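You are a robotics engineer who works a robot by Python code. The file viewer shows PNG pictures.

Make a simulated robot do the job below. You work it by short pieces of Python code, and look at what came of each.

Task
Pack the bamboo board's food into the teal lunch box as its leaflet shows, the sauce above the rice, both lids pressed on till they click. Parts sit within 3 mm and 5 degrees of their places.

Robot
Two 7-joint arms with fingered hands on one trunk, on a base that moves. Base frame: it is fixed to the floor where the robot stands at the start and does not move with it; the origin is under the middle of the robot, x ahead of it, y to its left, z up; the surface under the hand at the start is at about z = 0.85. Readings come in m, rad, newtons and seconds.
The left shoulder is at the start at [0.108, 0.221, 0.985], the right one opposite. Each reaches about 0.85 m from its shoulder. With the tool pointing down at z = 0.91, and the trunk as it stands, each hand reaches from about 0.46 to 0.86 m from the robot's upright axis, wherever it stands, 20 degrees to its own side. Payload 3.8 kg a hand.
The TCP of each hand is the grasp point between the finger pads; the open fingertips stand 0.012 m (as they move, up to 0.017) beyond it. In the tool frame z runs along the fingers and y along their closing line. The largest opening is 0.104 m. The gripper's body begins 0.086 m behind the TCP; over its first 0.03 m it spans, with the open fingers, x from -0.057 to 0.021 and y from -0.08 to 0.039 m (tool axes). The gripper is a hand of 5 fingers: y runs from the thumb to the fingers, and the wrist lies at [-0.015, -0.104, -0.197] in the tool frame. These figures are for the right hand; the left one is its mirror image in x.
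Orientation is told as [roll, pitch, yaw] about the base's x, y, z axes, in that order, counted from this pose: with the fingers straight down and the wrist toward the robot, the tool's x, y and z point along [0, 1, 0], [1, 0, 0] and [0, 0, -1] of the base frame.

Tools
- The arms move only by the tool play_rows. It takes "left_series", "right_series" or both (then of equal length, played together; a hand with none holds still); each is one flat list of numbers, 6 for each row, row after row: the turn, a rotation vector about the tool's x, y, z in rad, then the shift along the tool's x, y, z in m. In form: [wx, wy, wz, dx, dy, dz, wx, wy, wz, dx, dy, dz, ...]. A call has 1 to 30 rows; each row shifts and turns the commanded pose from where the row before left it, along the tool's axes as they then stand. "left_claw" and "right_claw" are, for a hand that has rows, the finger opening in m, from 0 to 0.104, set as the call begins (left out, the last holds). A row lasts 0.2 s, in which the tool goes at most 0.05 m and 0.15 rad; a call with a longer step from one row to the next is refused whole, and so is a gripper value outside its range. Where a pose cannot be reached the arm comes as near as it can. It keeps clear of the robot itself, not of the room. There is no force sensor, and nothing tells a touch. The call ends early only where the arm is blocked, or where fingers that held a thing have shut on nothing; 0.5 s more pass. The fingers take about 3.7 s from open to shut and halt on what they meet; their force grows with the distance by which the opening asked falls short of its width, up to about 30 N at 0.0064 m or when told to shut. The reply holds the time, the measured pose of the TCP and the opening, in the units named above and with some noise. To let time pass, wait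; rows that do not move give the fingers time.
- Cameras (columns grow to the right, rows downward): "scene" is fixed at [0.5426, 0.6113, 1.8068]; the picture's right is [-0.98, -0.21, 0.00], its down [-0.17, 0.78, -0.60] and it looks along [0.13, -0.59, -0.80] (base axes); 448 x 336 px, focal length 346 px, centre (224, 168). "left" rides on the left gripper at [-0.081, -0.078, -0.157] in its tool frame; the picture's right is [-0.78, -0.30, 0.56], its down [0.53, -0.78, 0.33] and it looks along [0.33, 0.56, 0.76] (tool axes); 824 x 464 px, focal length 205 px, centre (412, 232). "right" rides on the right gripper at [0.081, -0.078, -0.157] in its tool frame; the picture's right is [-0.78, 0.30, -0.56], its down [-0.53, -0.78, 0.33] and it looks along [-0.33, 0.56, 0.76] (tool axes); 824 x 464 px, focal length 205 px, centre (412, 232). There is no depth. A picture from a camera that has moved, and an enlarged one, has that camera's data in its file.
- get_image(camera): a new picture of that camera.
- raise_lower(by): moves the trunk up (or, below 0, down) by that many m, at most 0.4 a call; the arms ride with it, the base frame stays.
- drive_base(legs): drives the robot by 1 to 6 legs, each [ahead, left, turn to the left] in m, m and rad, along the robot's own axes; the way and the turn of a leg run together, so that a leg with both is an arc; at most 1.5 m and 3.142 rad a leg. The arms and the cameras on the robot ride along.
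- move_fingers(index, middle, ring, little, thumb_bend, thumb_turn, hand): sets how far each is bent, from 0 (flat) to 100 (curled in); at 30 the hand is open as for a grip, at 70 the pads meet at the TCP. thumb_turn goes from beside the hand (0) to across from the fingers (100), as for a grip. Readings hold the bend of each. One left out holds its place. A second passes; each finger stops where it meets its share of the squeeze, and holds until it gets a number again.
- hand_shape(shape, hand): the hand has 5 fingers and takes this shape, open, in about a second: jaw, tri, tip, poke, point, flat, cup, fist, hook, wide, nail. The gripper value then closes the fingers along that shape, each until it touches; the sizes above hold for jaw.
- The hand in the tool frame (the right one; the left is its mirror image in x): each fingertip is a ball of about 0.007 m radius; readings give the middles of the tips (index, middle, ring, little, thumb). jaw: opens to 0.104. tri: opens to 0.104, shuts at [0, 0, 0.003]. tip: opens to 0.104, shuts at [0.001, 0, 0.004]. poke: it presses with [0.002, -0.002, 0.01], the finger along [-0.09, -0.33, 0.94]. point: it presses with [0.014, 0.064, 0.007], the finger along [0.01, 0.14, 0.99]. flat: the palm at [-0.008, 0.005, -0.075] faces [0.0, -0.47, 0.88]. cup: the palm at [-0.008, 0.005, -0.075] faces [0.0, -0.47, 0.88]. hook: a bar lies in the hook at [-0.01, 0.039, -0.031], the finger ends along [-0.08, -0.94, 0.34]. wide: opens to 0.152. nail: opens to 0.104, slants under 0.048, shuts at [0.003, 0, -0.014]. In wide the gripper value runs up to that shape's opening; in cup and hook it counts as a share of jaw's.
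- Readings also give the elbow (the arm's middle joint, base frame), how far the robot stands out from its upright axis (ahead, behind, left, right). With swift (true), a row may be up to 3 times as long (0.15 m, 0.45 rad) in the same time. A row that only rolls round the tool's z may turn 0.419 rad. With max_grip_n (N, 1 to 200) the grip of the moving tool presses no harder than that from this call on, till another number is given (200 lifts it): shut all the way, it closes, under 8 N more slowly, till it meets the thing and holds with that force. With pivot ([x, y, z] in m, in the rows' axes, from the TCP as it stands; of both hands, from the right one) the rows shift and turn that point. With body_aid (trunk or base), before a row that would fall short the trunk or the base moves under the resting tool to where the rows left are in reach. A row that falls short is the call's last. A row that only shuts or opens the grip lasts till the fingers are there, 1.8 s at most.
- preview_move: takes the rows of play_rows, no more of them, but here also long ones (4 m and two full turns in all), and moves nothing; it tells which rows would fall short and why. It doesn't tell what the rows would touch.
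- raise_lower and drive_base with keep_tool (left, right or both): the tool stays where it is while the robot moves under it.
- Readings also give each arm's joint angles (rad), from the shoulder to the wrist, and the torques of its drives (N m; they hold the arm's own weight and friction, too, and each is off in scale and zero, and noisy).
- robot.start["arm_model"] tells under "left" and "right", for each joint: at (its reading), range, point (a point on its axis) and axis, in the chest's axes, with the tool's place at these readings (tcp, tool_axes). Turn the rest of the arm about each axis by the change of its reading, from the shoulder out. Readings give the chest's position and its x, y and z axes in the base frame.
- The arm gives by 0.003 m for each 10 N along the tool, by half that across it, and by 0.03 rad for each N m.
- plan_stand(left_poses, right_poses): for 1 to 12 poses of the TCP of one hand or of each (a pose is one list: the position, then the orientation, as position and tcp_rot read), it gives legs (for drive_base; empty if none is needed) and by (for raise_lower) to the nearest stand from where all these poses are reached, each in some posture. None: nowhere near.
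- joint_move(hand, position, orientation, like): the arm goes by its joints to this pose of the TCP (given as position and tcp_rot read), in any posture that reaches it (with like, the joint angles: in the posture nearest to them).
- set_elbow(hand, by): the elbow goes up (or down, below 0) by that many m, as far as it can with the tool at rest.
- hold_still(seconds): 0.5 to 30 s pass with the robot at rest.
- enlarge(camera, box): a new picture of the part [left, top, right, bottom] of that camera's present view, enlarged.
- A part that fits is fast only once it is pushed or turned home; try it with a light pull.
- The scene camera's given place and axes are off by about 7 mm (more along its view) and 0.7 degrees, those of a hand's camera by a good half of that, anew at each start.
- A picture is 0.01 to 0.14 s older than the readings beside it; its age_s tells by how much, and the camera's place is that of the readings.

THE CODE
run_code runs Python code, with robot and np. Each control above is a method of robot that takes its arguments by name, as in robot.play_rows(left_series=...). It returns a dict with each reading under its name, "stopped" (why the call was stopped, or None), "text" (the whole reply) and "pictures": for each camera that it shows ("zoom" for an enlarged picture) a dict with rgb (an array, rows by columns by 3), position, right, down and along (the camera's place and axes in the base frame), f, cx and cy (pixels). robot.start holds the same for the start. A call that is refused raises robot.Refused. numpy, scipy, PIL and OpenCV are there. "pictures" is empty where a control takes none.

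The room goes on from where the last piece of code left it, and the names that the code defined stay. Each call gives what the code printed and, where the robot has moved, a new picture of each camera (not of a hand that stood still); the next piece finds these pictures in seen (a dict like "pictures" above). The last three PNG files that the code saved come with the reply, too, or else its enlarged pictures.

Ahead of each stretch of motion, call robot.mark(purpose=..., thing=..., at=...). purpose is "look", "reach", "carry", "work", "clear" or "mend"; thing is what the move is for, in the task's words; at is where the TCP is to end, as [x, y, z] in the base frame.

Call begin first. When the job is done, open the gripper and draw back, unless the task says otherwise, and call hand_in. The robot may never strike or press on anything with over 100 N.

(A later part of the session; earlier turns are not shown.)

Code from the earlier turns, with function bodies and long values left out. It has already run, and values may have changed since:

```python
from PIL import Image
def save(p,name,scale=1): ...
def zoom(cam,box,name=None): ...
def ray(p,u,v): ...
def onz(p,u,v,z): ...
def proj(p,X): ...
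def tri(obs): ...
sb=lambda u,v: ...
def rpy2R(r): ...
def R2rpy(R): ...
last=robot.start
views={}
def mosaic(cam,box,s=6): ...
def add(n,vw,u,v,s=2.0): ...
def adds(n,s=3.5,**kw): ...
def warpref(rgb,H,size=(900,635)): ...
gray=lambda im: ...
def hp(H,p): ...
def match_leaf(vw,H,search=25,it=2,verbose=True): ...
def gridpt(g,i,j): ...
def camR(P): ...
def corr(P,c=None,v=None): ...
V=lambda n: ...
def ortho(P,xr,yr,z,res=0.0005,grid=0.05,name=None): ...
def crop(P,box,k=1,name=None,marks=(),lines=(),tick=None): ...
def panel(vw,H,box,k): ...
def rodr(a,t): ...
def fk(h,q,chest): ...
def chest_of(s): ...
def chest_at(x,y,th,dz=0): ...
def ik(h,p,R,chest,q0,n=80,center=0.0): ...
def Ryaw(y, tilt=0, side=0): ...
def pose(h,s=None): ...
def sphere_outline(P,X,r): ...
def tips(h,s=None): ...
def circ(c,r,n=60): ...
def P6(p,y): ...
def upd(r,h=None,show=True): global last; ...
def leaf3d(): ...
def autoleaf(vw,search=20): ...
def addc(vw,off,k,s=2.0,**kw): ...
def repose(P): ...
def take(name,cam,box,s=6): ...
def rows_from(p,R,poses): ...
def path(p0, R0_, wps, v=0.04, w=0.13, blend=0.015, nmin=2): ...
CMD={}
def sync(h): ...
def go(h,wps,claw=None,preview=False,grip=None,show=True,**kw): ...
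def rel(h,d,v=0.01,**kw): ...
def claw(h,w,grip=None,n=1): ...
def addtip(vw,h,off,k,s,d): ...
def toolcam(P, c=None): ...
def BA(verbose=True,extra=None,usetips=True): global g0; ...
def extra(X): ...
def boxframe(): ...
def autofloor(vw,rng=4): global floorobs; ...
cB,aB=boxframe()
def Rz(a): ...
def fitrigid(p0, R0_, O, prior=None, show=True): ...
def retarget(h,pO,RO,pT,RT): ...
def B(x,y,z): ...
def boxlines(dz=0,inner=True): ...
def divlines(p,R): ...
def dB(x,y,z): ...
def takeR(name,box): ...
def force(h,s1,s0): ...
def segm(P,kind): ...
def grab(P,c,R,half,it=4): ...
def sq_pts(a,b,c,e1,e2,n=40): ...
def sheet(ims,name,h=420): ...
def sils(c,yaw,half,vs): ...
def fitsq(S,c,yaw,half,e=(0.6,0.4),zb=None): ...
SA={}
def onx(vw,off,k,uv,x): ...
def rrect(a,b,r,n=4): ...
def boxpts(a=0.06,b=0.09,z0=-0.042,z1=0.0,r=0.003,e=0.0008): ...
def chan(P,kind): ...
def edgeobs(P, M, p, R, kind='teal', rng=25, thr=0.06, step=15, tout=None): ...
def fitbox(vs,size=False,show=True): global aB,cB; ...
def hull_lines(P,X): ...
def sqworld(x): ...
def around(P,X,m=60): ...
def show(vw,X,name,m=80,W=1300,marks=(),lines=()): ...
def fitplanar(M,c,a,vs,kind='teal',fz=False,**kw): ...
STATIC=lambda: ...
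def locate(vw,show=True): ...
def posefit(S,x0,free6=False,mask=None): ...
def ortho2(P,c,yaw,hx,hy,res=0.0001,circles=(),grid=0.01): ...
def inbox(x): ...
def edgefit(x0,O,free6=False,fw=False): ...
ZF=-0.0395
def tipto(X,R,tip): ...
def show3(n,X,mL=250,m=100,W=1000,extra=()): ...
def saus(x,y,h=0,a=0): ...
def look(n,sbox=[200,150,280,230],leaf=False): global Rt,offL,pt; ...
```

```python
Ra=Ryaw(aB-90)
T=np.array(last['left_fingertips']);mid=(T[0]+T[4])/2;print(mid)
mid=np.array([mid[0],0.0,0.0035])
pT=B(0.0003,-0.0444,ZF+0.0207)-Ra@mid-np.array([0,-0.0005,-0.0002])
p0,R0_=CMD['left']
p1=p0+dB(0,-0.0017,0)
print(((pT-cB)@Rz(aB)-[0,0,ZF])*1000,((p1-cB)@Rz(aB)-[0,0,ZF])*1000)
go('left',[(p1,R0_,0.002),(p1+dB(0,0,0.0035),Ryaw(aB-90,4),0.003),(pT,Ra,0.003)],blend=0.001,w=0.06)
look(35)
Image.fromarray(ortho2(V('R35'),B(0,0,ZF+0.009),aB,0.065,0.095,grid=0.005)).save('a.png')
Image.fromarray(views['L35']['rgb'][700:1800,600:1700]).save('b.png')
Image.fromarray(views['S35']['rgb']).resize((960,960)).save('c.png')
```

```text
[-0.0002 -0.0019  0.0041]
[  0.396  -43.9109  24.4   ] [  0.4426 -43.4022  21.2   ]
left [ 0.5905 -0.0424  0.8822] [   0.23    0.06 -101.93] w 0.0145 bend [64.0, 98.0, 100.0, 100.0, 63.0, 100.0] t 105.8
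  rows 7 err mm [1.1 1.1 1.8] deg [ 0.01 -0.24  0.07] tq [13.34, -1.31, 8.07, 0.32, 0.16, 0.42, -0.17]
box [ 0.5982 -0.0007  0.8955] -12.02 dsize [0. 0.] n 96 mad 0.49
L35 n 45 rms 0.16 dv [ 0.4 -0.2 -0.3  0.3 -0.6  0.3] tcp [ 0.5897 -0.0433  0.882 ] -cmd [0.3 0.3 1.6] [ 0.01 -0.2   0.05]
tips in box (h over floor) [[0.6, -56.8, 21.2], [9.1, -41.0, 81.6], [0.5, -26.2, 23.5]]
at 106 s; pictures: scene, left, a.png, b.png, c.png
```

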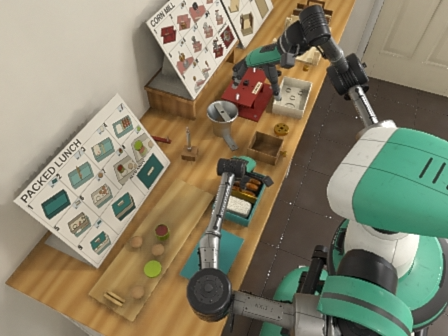

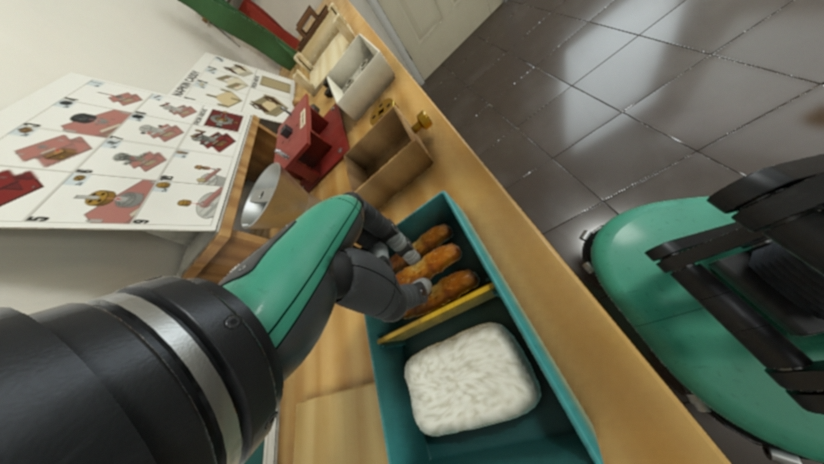

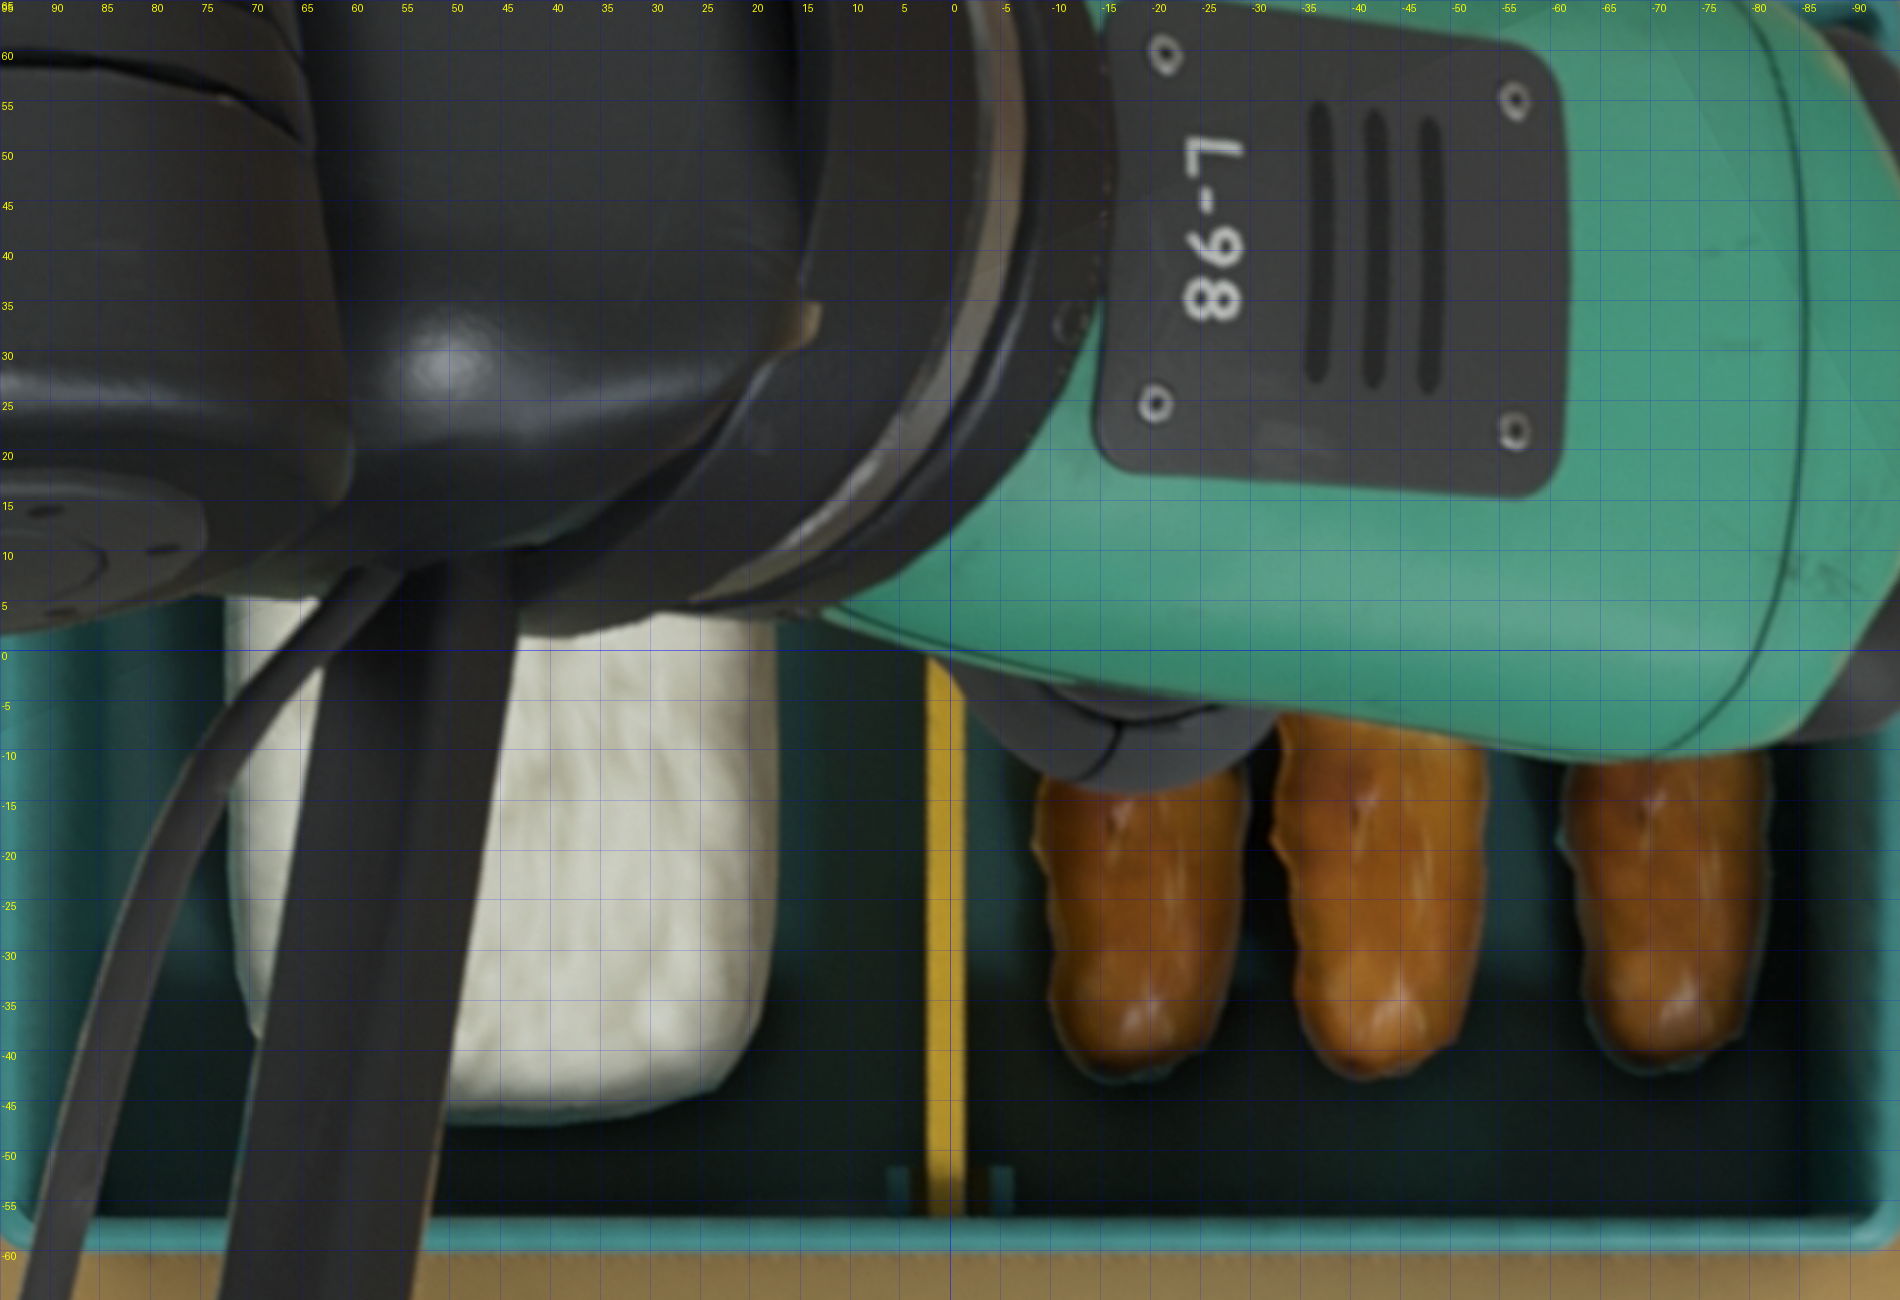

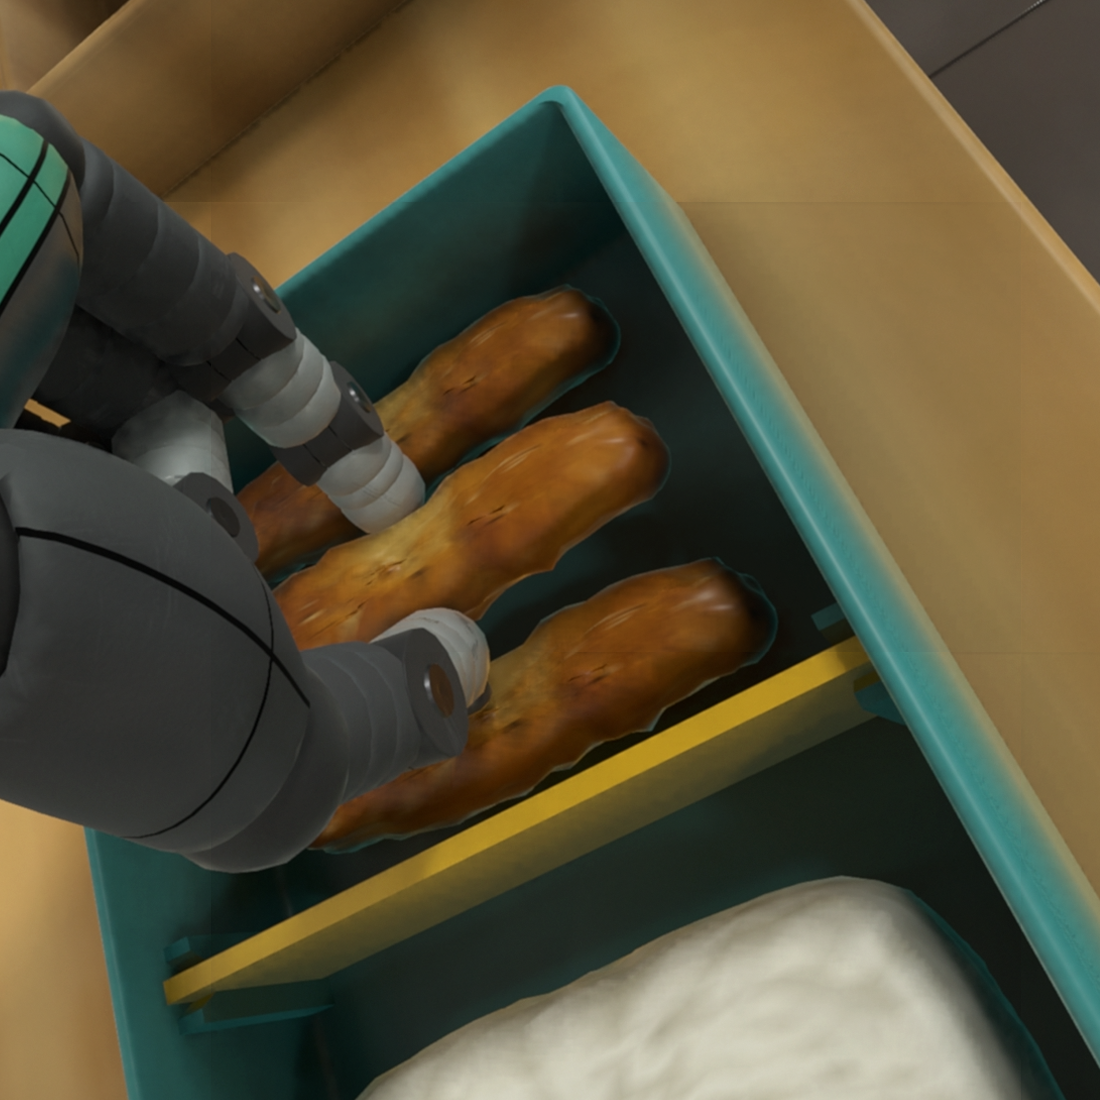

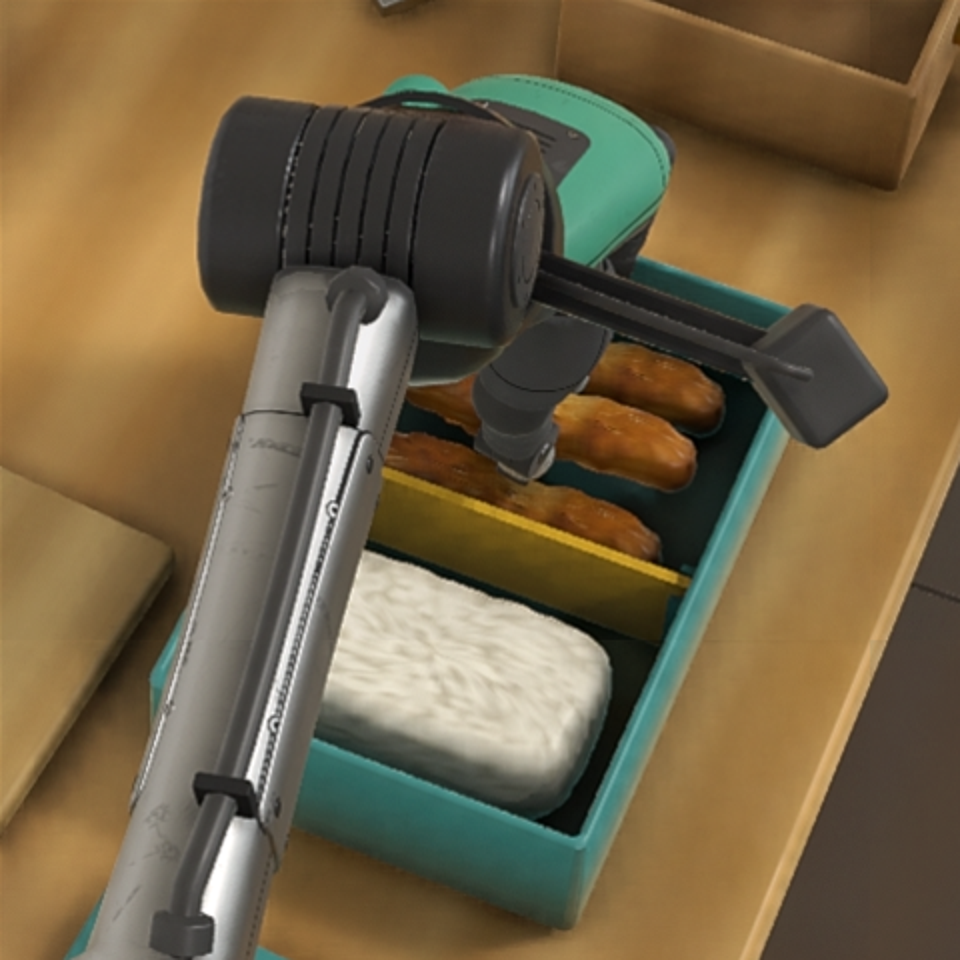

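```python
rel('left',dB(0,-0.0025,-0.0018),v=0.003)
look(36)
Image.fromarray(ortho2(V('R36'),B(0,0,ZF+0.017),aB,0.065,0.095,grid=0.005)).save('a.png')
Image.fromarray(views['L36']['rgb'][700:1800,600:1700]).save('b.png')
Image.fromarray(views['S36']['rgb']).resize((960,960)).save('c.png')
```

```text
left [ 0.59  -0.046  0.879] [   0.17    0.17 -101.93] w 0.0145 bend [64.0, 98.0, 100.0, 100.0, 63.0, 100.0] t 106.5
  rows 2 err mm [ 1.1 -0.   0.4] deg [ 0.13 -0.2   0.07] tq [13.96, -1.17, 8.99, 0.76, 0.17, 0.79, -0.08]
box [ 0.5981 -0.0004  0.8955] -12.01 dsize [0. 0.] n 96 mad 0.43
L36 n 45 rms 0.25 dv [ 0.6 -0.1 -0.5  1.3 -0.4  0.5] tcp [ 0.5887 -0.046   0.8778] -cmd [-0.2  0.  -0.8] [ 0.12 -0.14  0.05]
tips in box (h over floor) [[-0.7, -59.6, 18.1], [9.0, -44.2, 77.4], [1.1, -28.9, 18.7]]
at 107 s; pictures: scene, left, a.png, b.png, c.png
```

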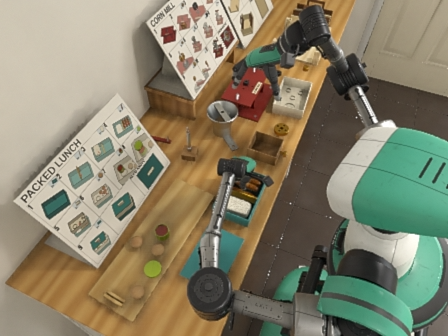

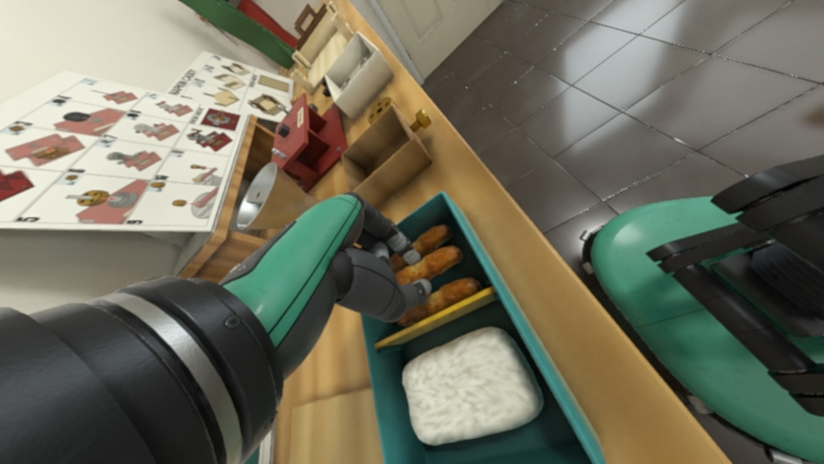

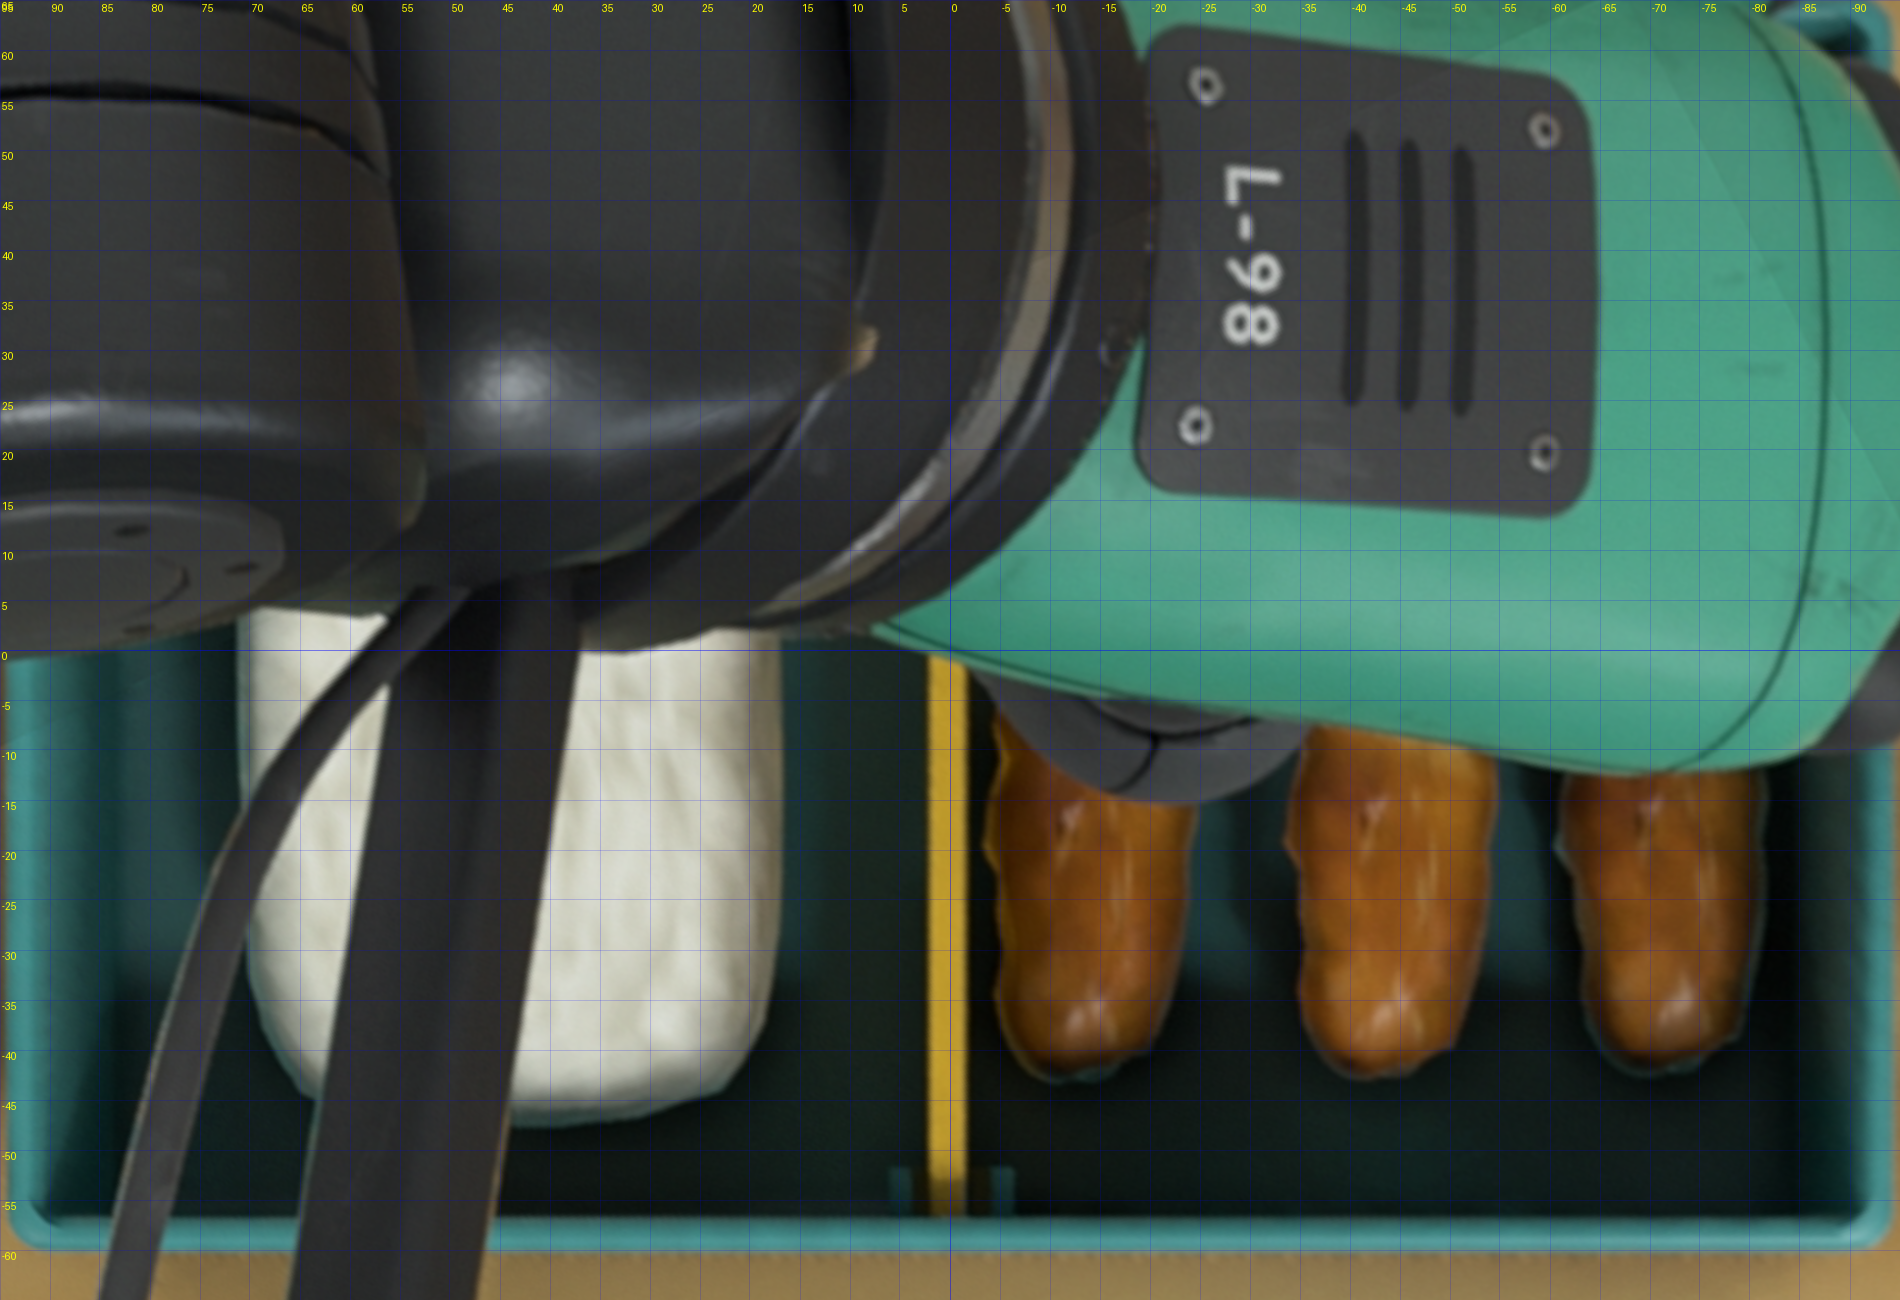

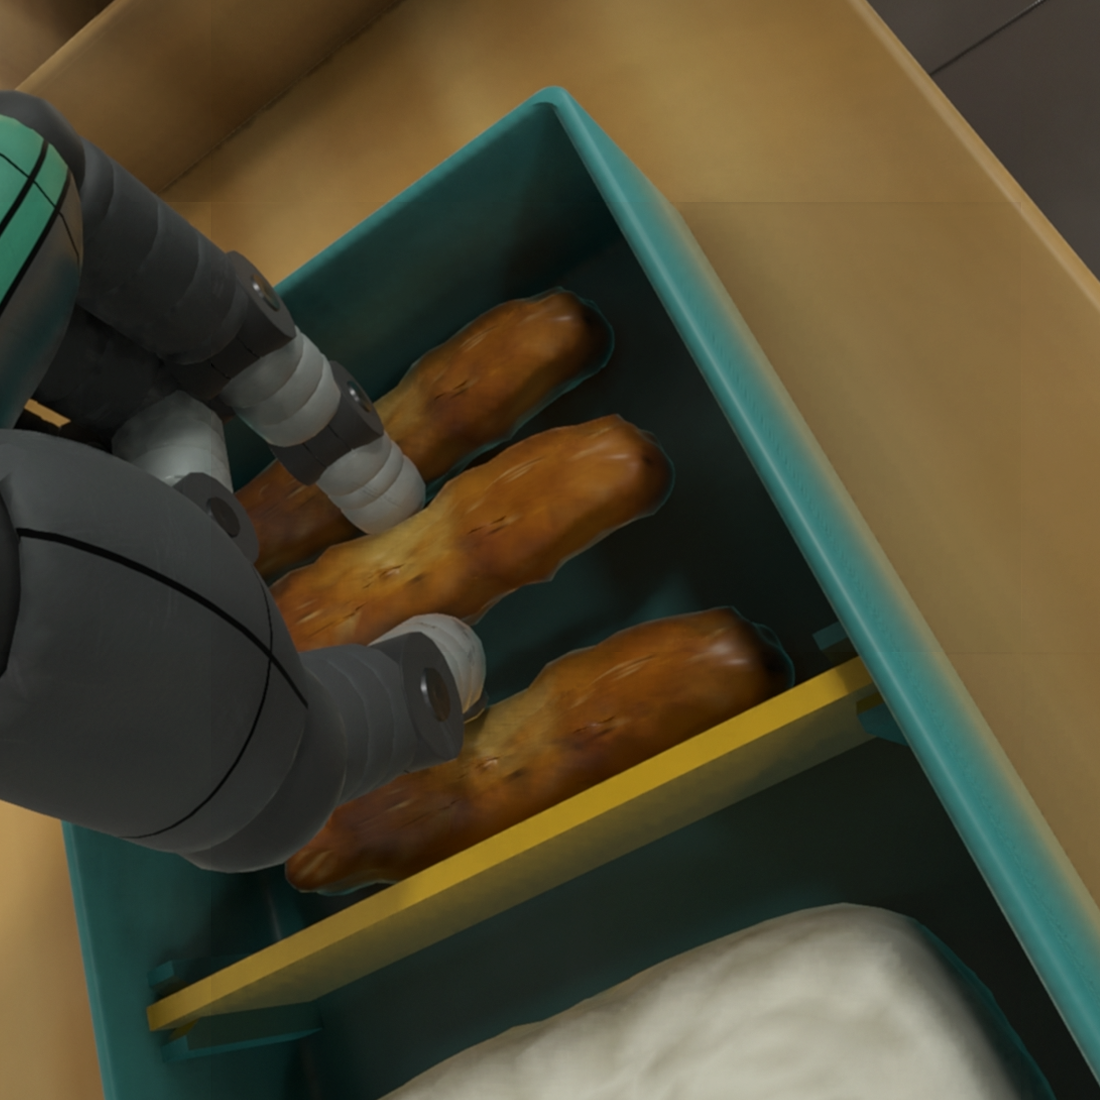

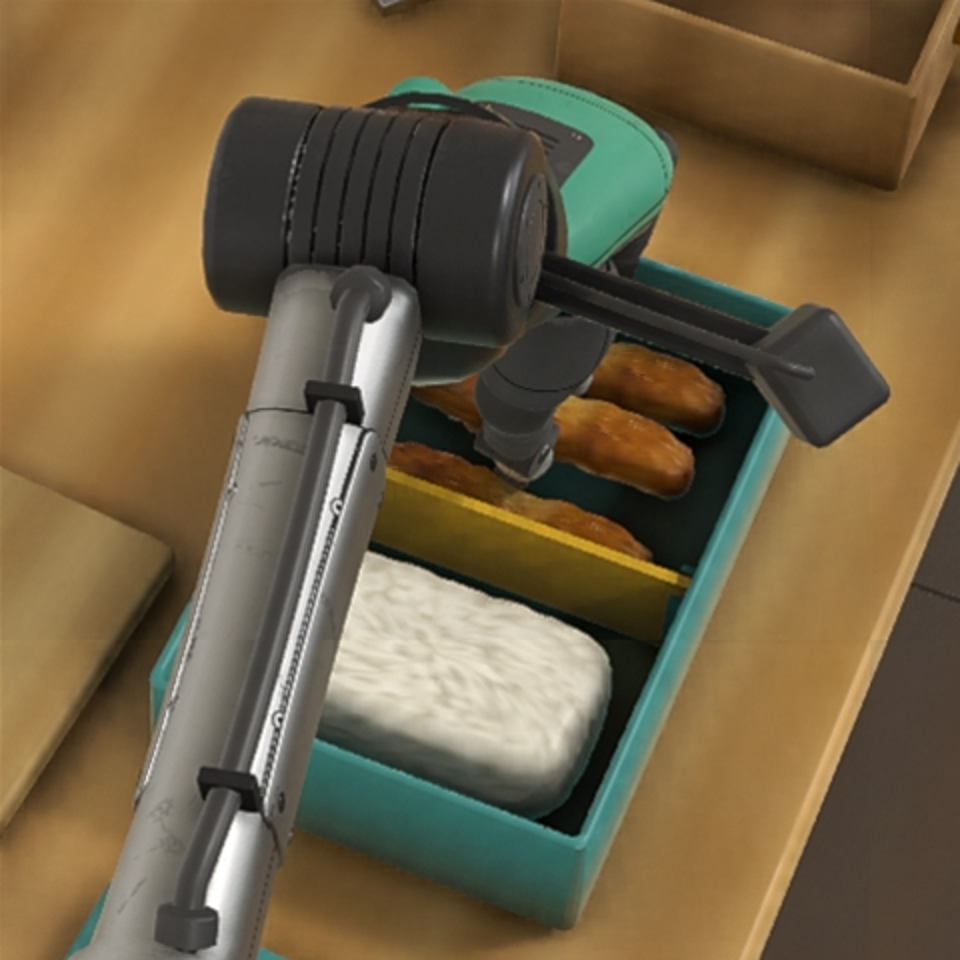

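```python
rel('left',dB(0,-0.0007,0.0028),v=0.003)
robot.mark(purpose='clear',thing='third sausage',at=CMD['left'][0].tolist())
claw('left',0.0225)
look(37)
Image.fromarray(ortho2(V('R37'),B(0,0,ZF+0.009),aB,0.065,0.095,grid=0.005)).save('a.png')
Image.fromarray(views['L37']['rgb'][700:1800,600:1700]).save('b.png')
Image.fromarray(views['S37']['rgb']).resize((960,960)).save('c.png')
```

```text
left [ 0.59   -0.0458  0.8808] [   0.23    0.17 -101.93] w 0.0156 bend [64.0, 98.0, 100.0, 100.0, 62.0, 100.0] t 107.4
  rows 2 err mm [ 1.3  0.9 -0.6] deg [ 0.12 -0.26  0.07] tq [14.65, -1.71, 9.27, 1.11, 0.23, 0.7, 0.0]
left [ 0.5894 -0.0468  0.883 ] [   0.23    0.17 -101.93] w 0.0206 bend [60.0, 96.0, 97.0, 97.0, 61.0, 100.0] t 108.9
  tips [[0.0004, 0.0185, 0.0052], [0.0082, -0.0042, -0.0503], [0.0248, -0.0051, -0.0579], [0.0375, -0.0077, -0.0633], [-0.0006, -0.0195, 0.0028]]
box [ 0.5981 -0.0006  0.8955] -12.02 dsize [0. 0.] n 93 mad 0.36
L37 n 44 rms 0.28 dv [ 0.7 -0.1 -0.6  1.2  0.1  0.8] tcp [ 0.5885 -0.0466  0.8817] -cmd [-0.2  0.1  0.2] [ 0.08 -0.2   0.07]
tips in box (h over floor) [[0.6, -65.5, 20.4], [8.2, -42.9, 76.0], [-0.5, -27.5, 22.9]]
at 109 s; pictures: scene, left, a.png, b.png, c.png
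```

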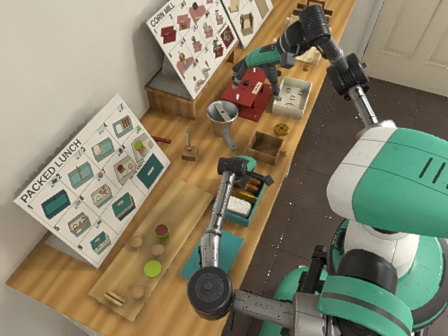

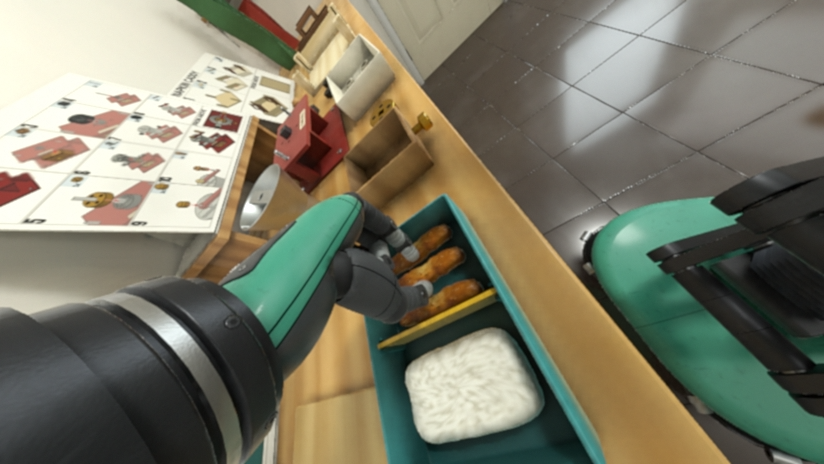

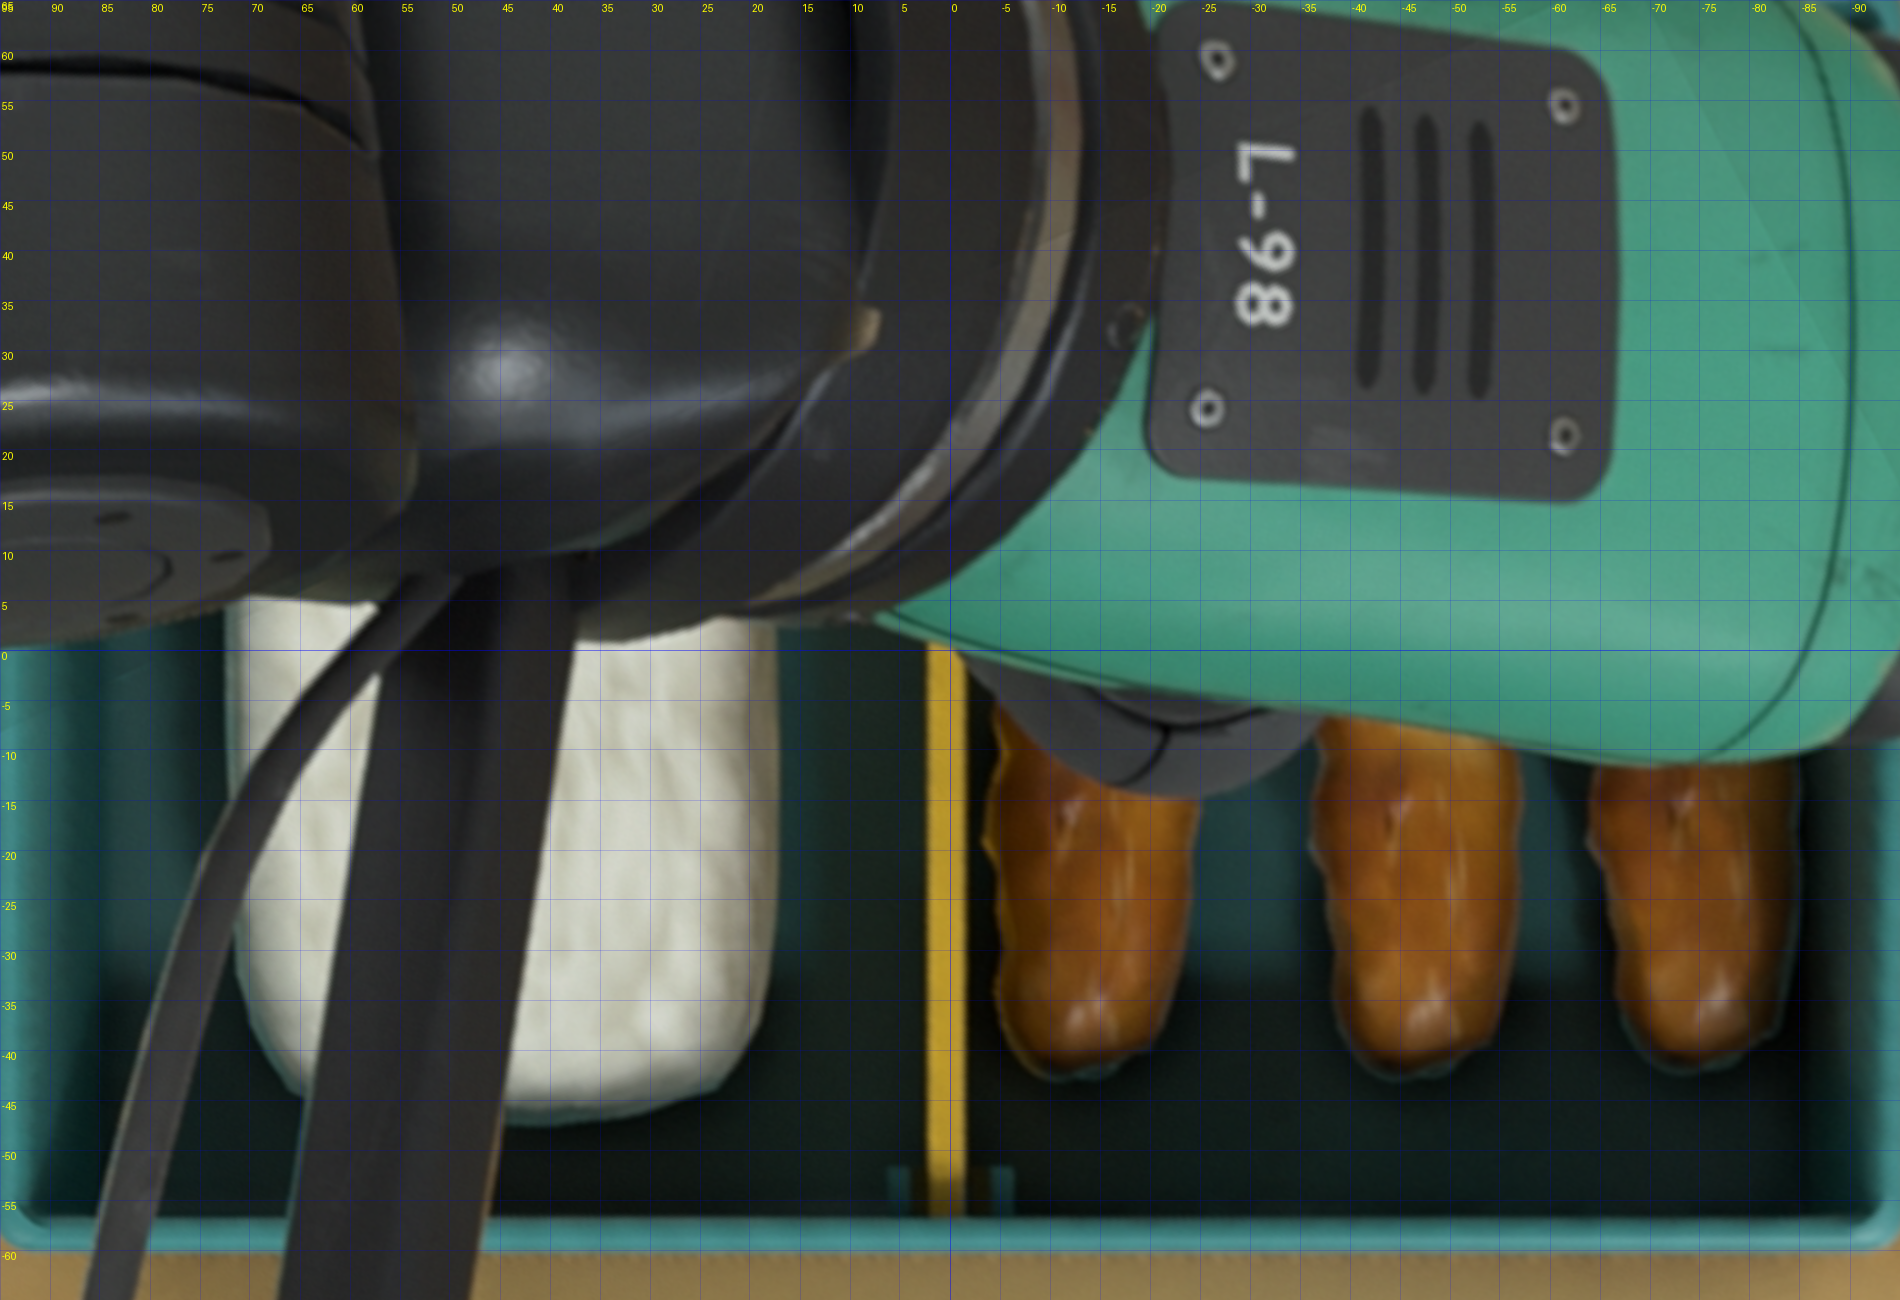

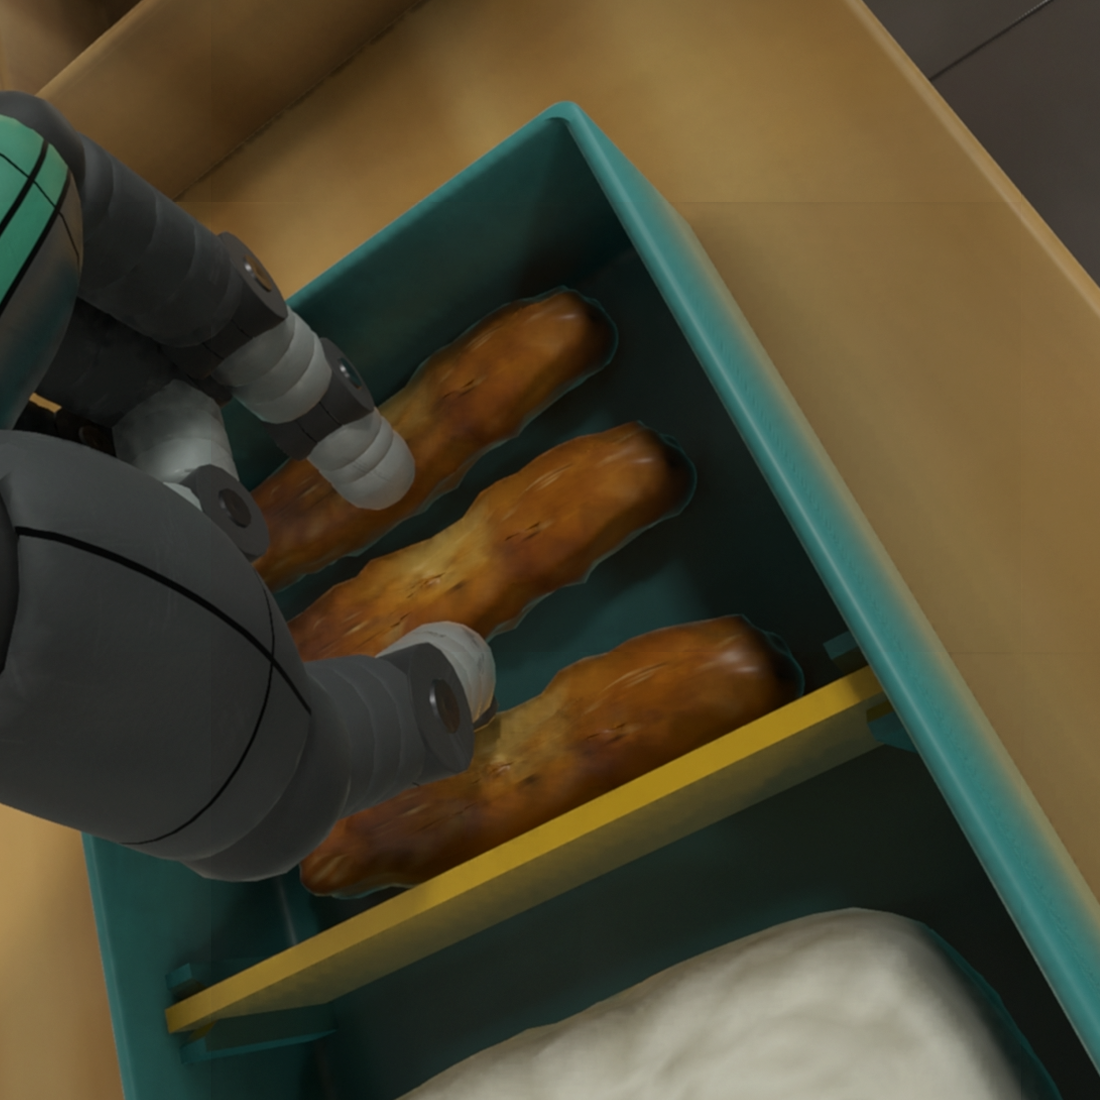

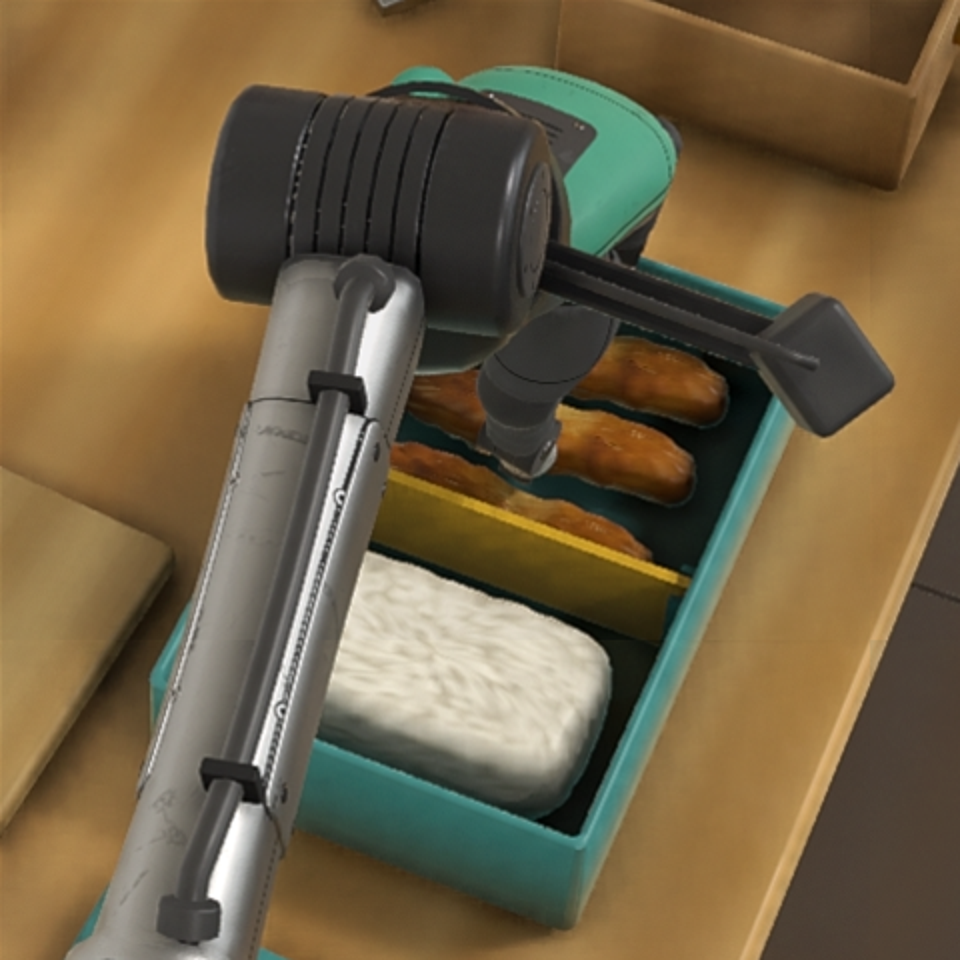

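```python
Rp=Ryaw(aB-90,5)
tipP=np.array([-0.014,0.063,0.000])
pA=B(0.000,-0.078,ZF+0.056)-Rp@tipP
robot.mark(purpose='mend',thing='second sausage',at=(B(0,-0.079,ZF+0.021)-Rp@tipP).tolist())
p0,R0_=CMD['left']
go('left',[(p0+[0,0,0.02],R0_,0.015),(pA,Rp,0.02)],blend=0.008)
r=upd(robot.hand_shape(shape='point',hand='left'),'left');print(r['left_fingertips'])
look(38)
Image.fromarray(ortho2(V('R38'),B(0,0,ZF+0.009),aB,0.065,0.095,grid=0.005)).save('a.png')
Image.fromarray(views['L38']['rgb'][400:1800,300:1700]).save('b.png')
Image.fromarray(views['S38']['rgb']).resize((960,960)).save('c.png')
```

```text
left [ 0.6103 -0.0176  0.9169] [   0.23    4.76 -101.81] w 0.0207 bend [60.0, 93.0, 95.0, 96.0, 61.0, 100.0] t 110.3
  rows 5 err mm [ 1.6  0.8 -0.6] deg [-0.29 -0.17  0.18] tq [13.91, -0.72, 9.06, 0.61, 0.23, 0.55, -0.1]
left [ 0.6105 -0.0181  0.9171] [   0.23    4.76 -101.81] w 0.0 bend [28.0, 98.0, 96.0, 96.0, 100.0, 61.0] t 111.9
[[-0.0134, 0.064, -0.0014], [0.0109, -0.0068, -0.0546], [0.0248, -0.0113, -0.0571], [0.0379, -0.0099, -0.0618], [-0.0184, 0.0316, -0.0255]]
box [ 0.598  -0.0011  0.8955] -12.0 dsize [ 0. -0.] n 89 mad 0.12
L38 n 121 rms 0.64 dv [ 0.1  1.   0.8  1.  -0.7 -0.3] tcp [ 0.6087 -0.0178  0.9171] -cmd [ 0.1  0.6 -0.4] [-0.18 -0.14  0.06]
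tips in box (h over floor) [[0.6, -78.0, 57.0], [24.7, -11.9, 116.1], [-4.5, -47.8, 83.7]]
at 112 s; pictures: scene, left, a.png, b.png, c.png
```

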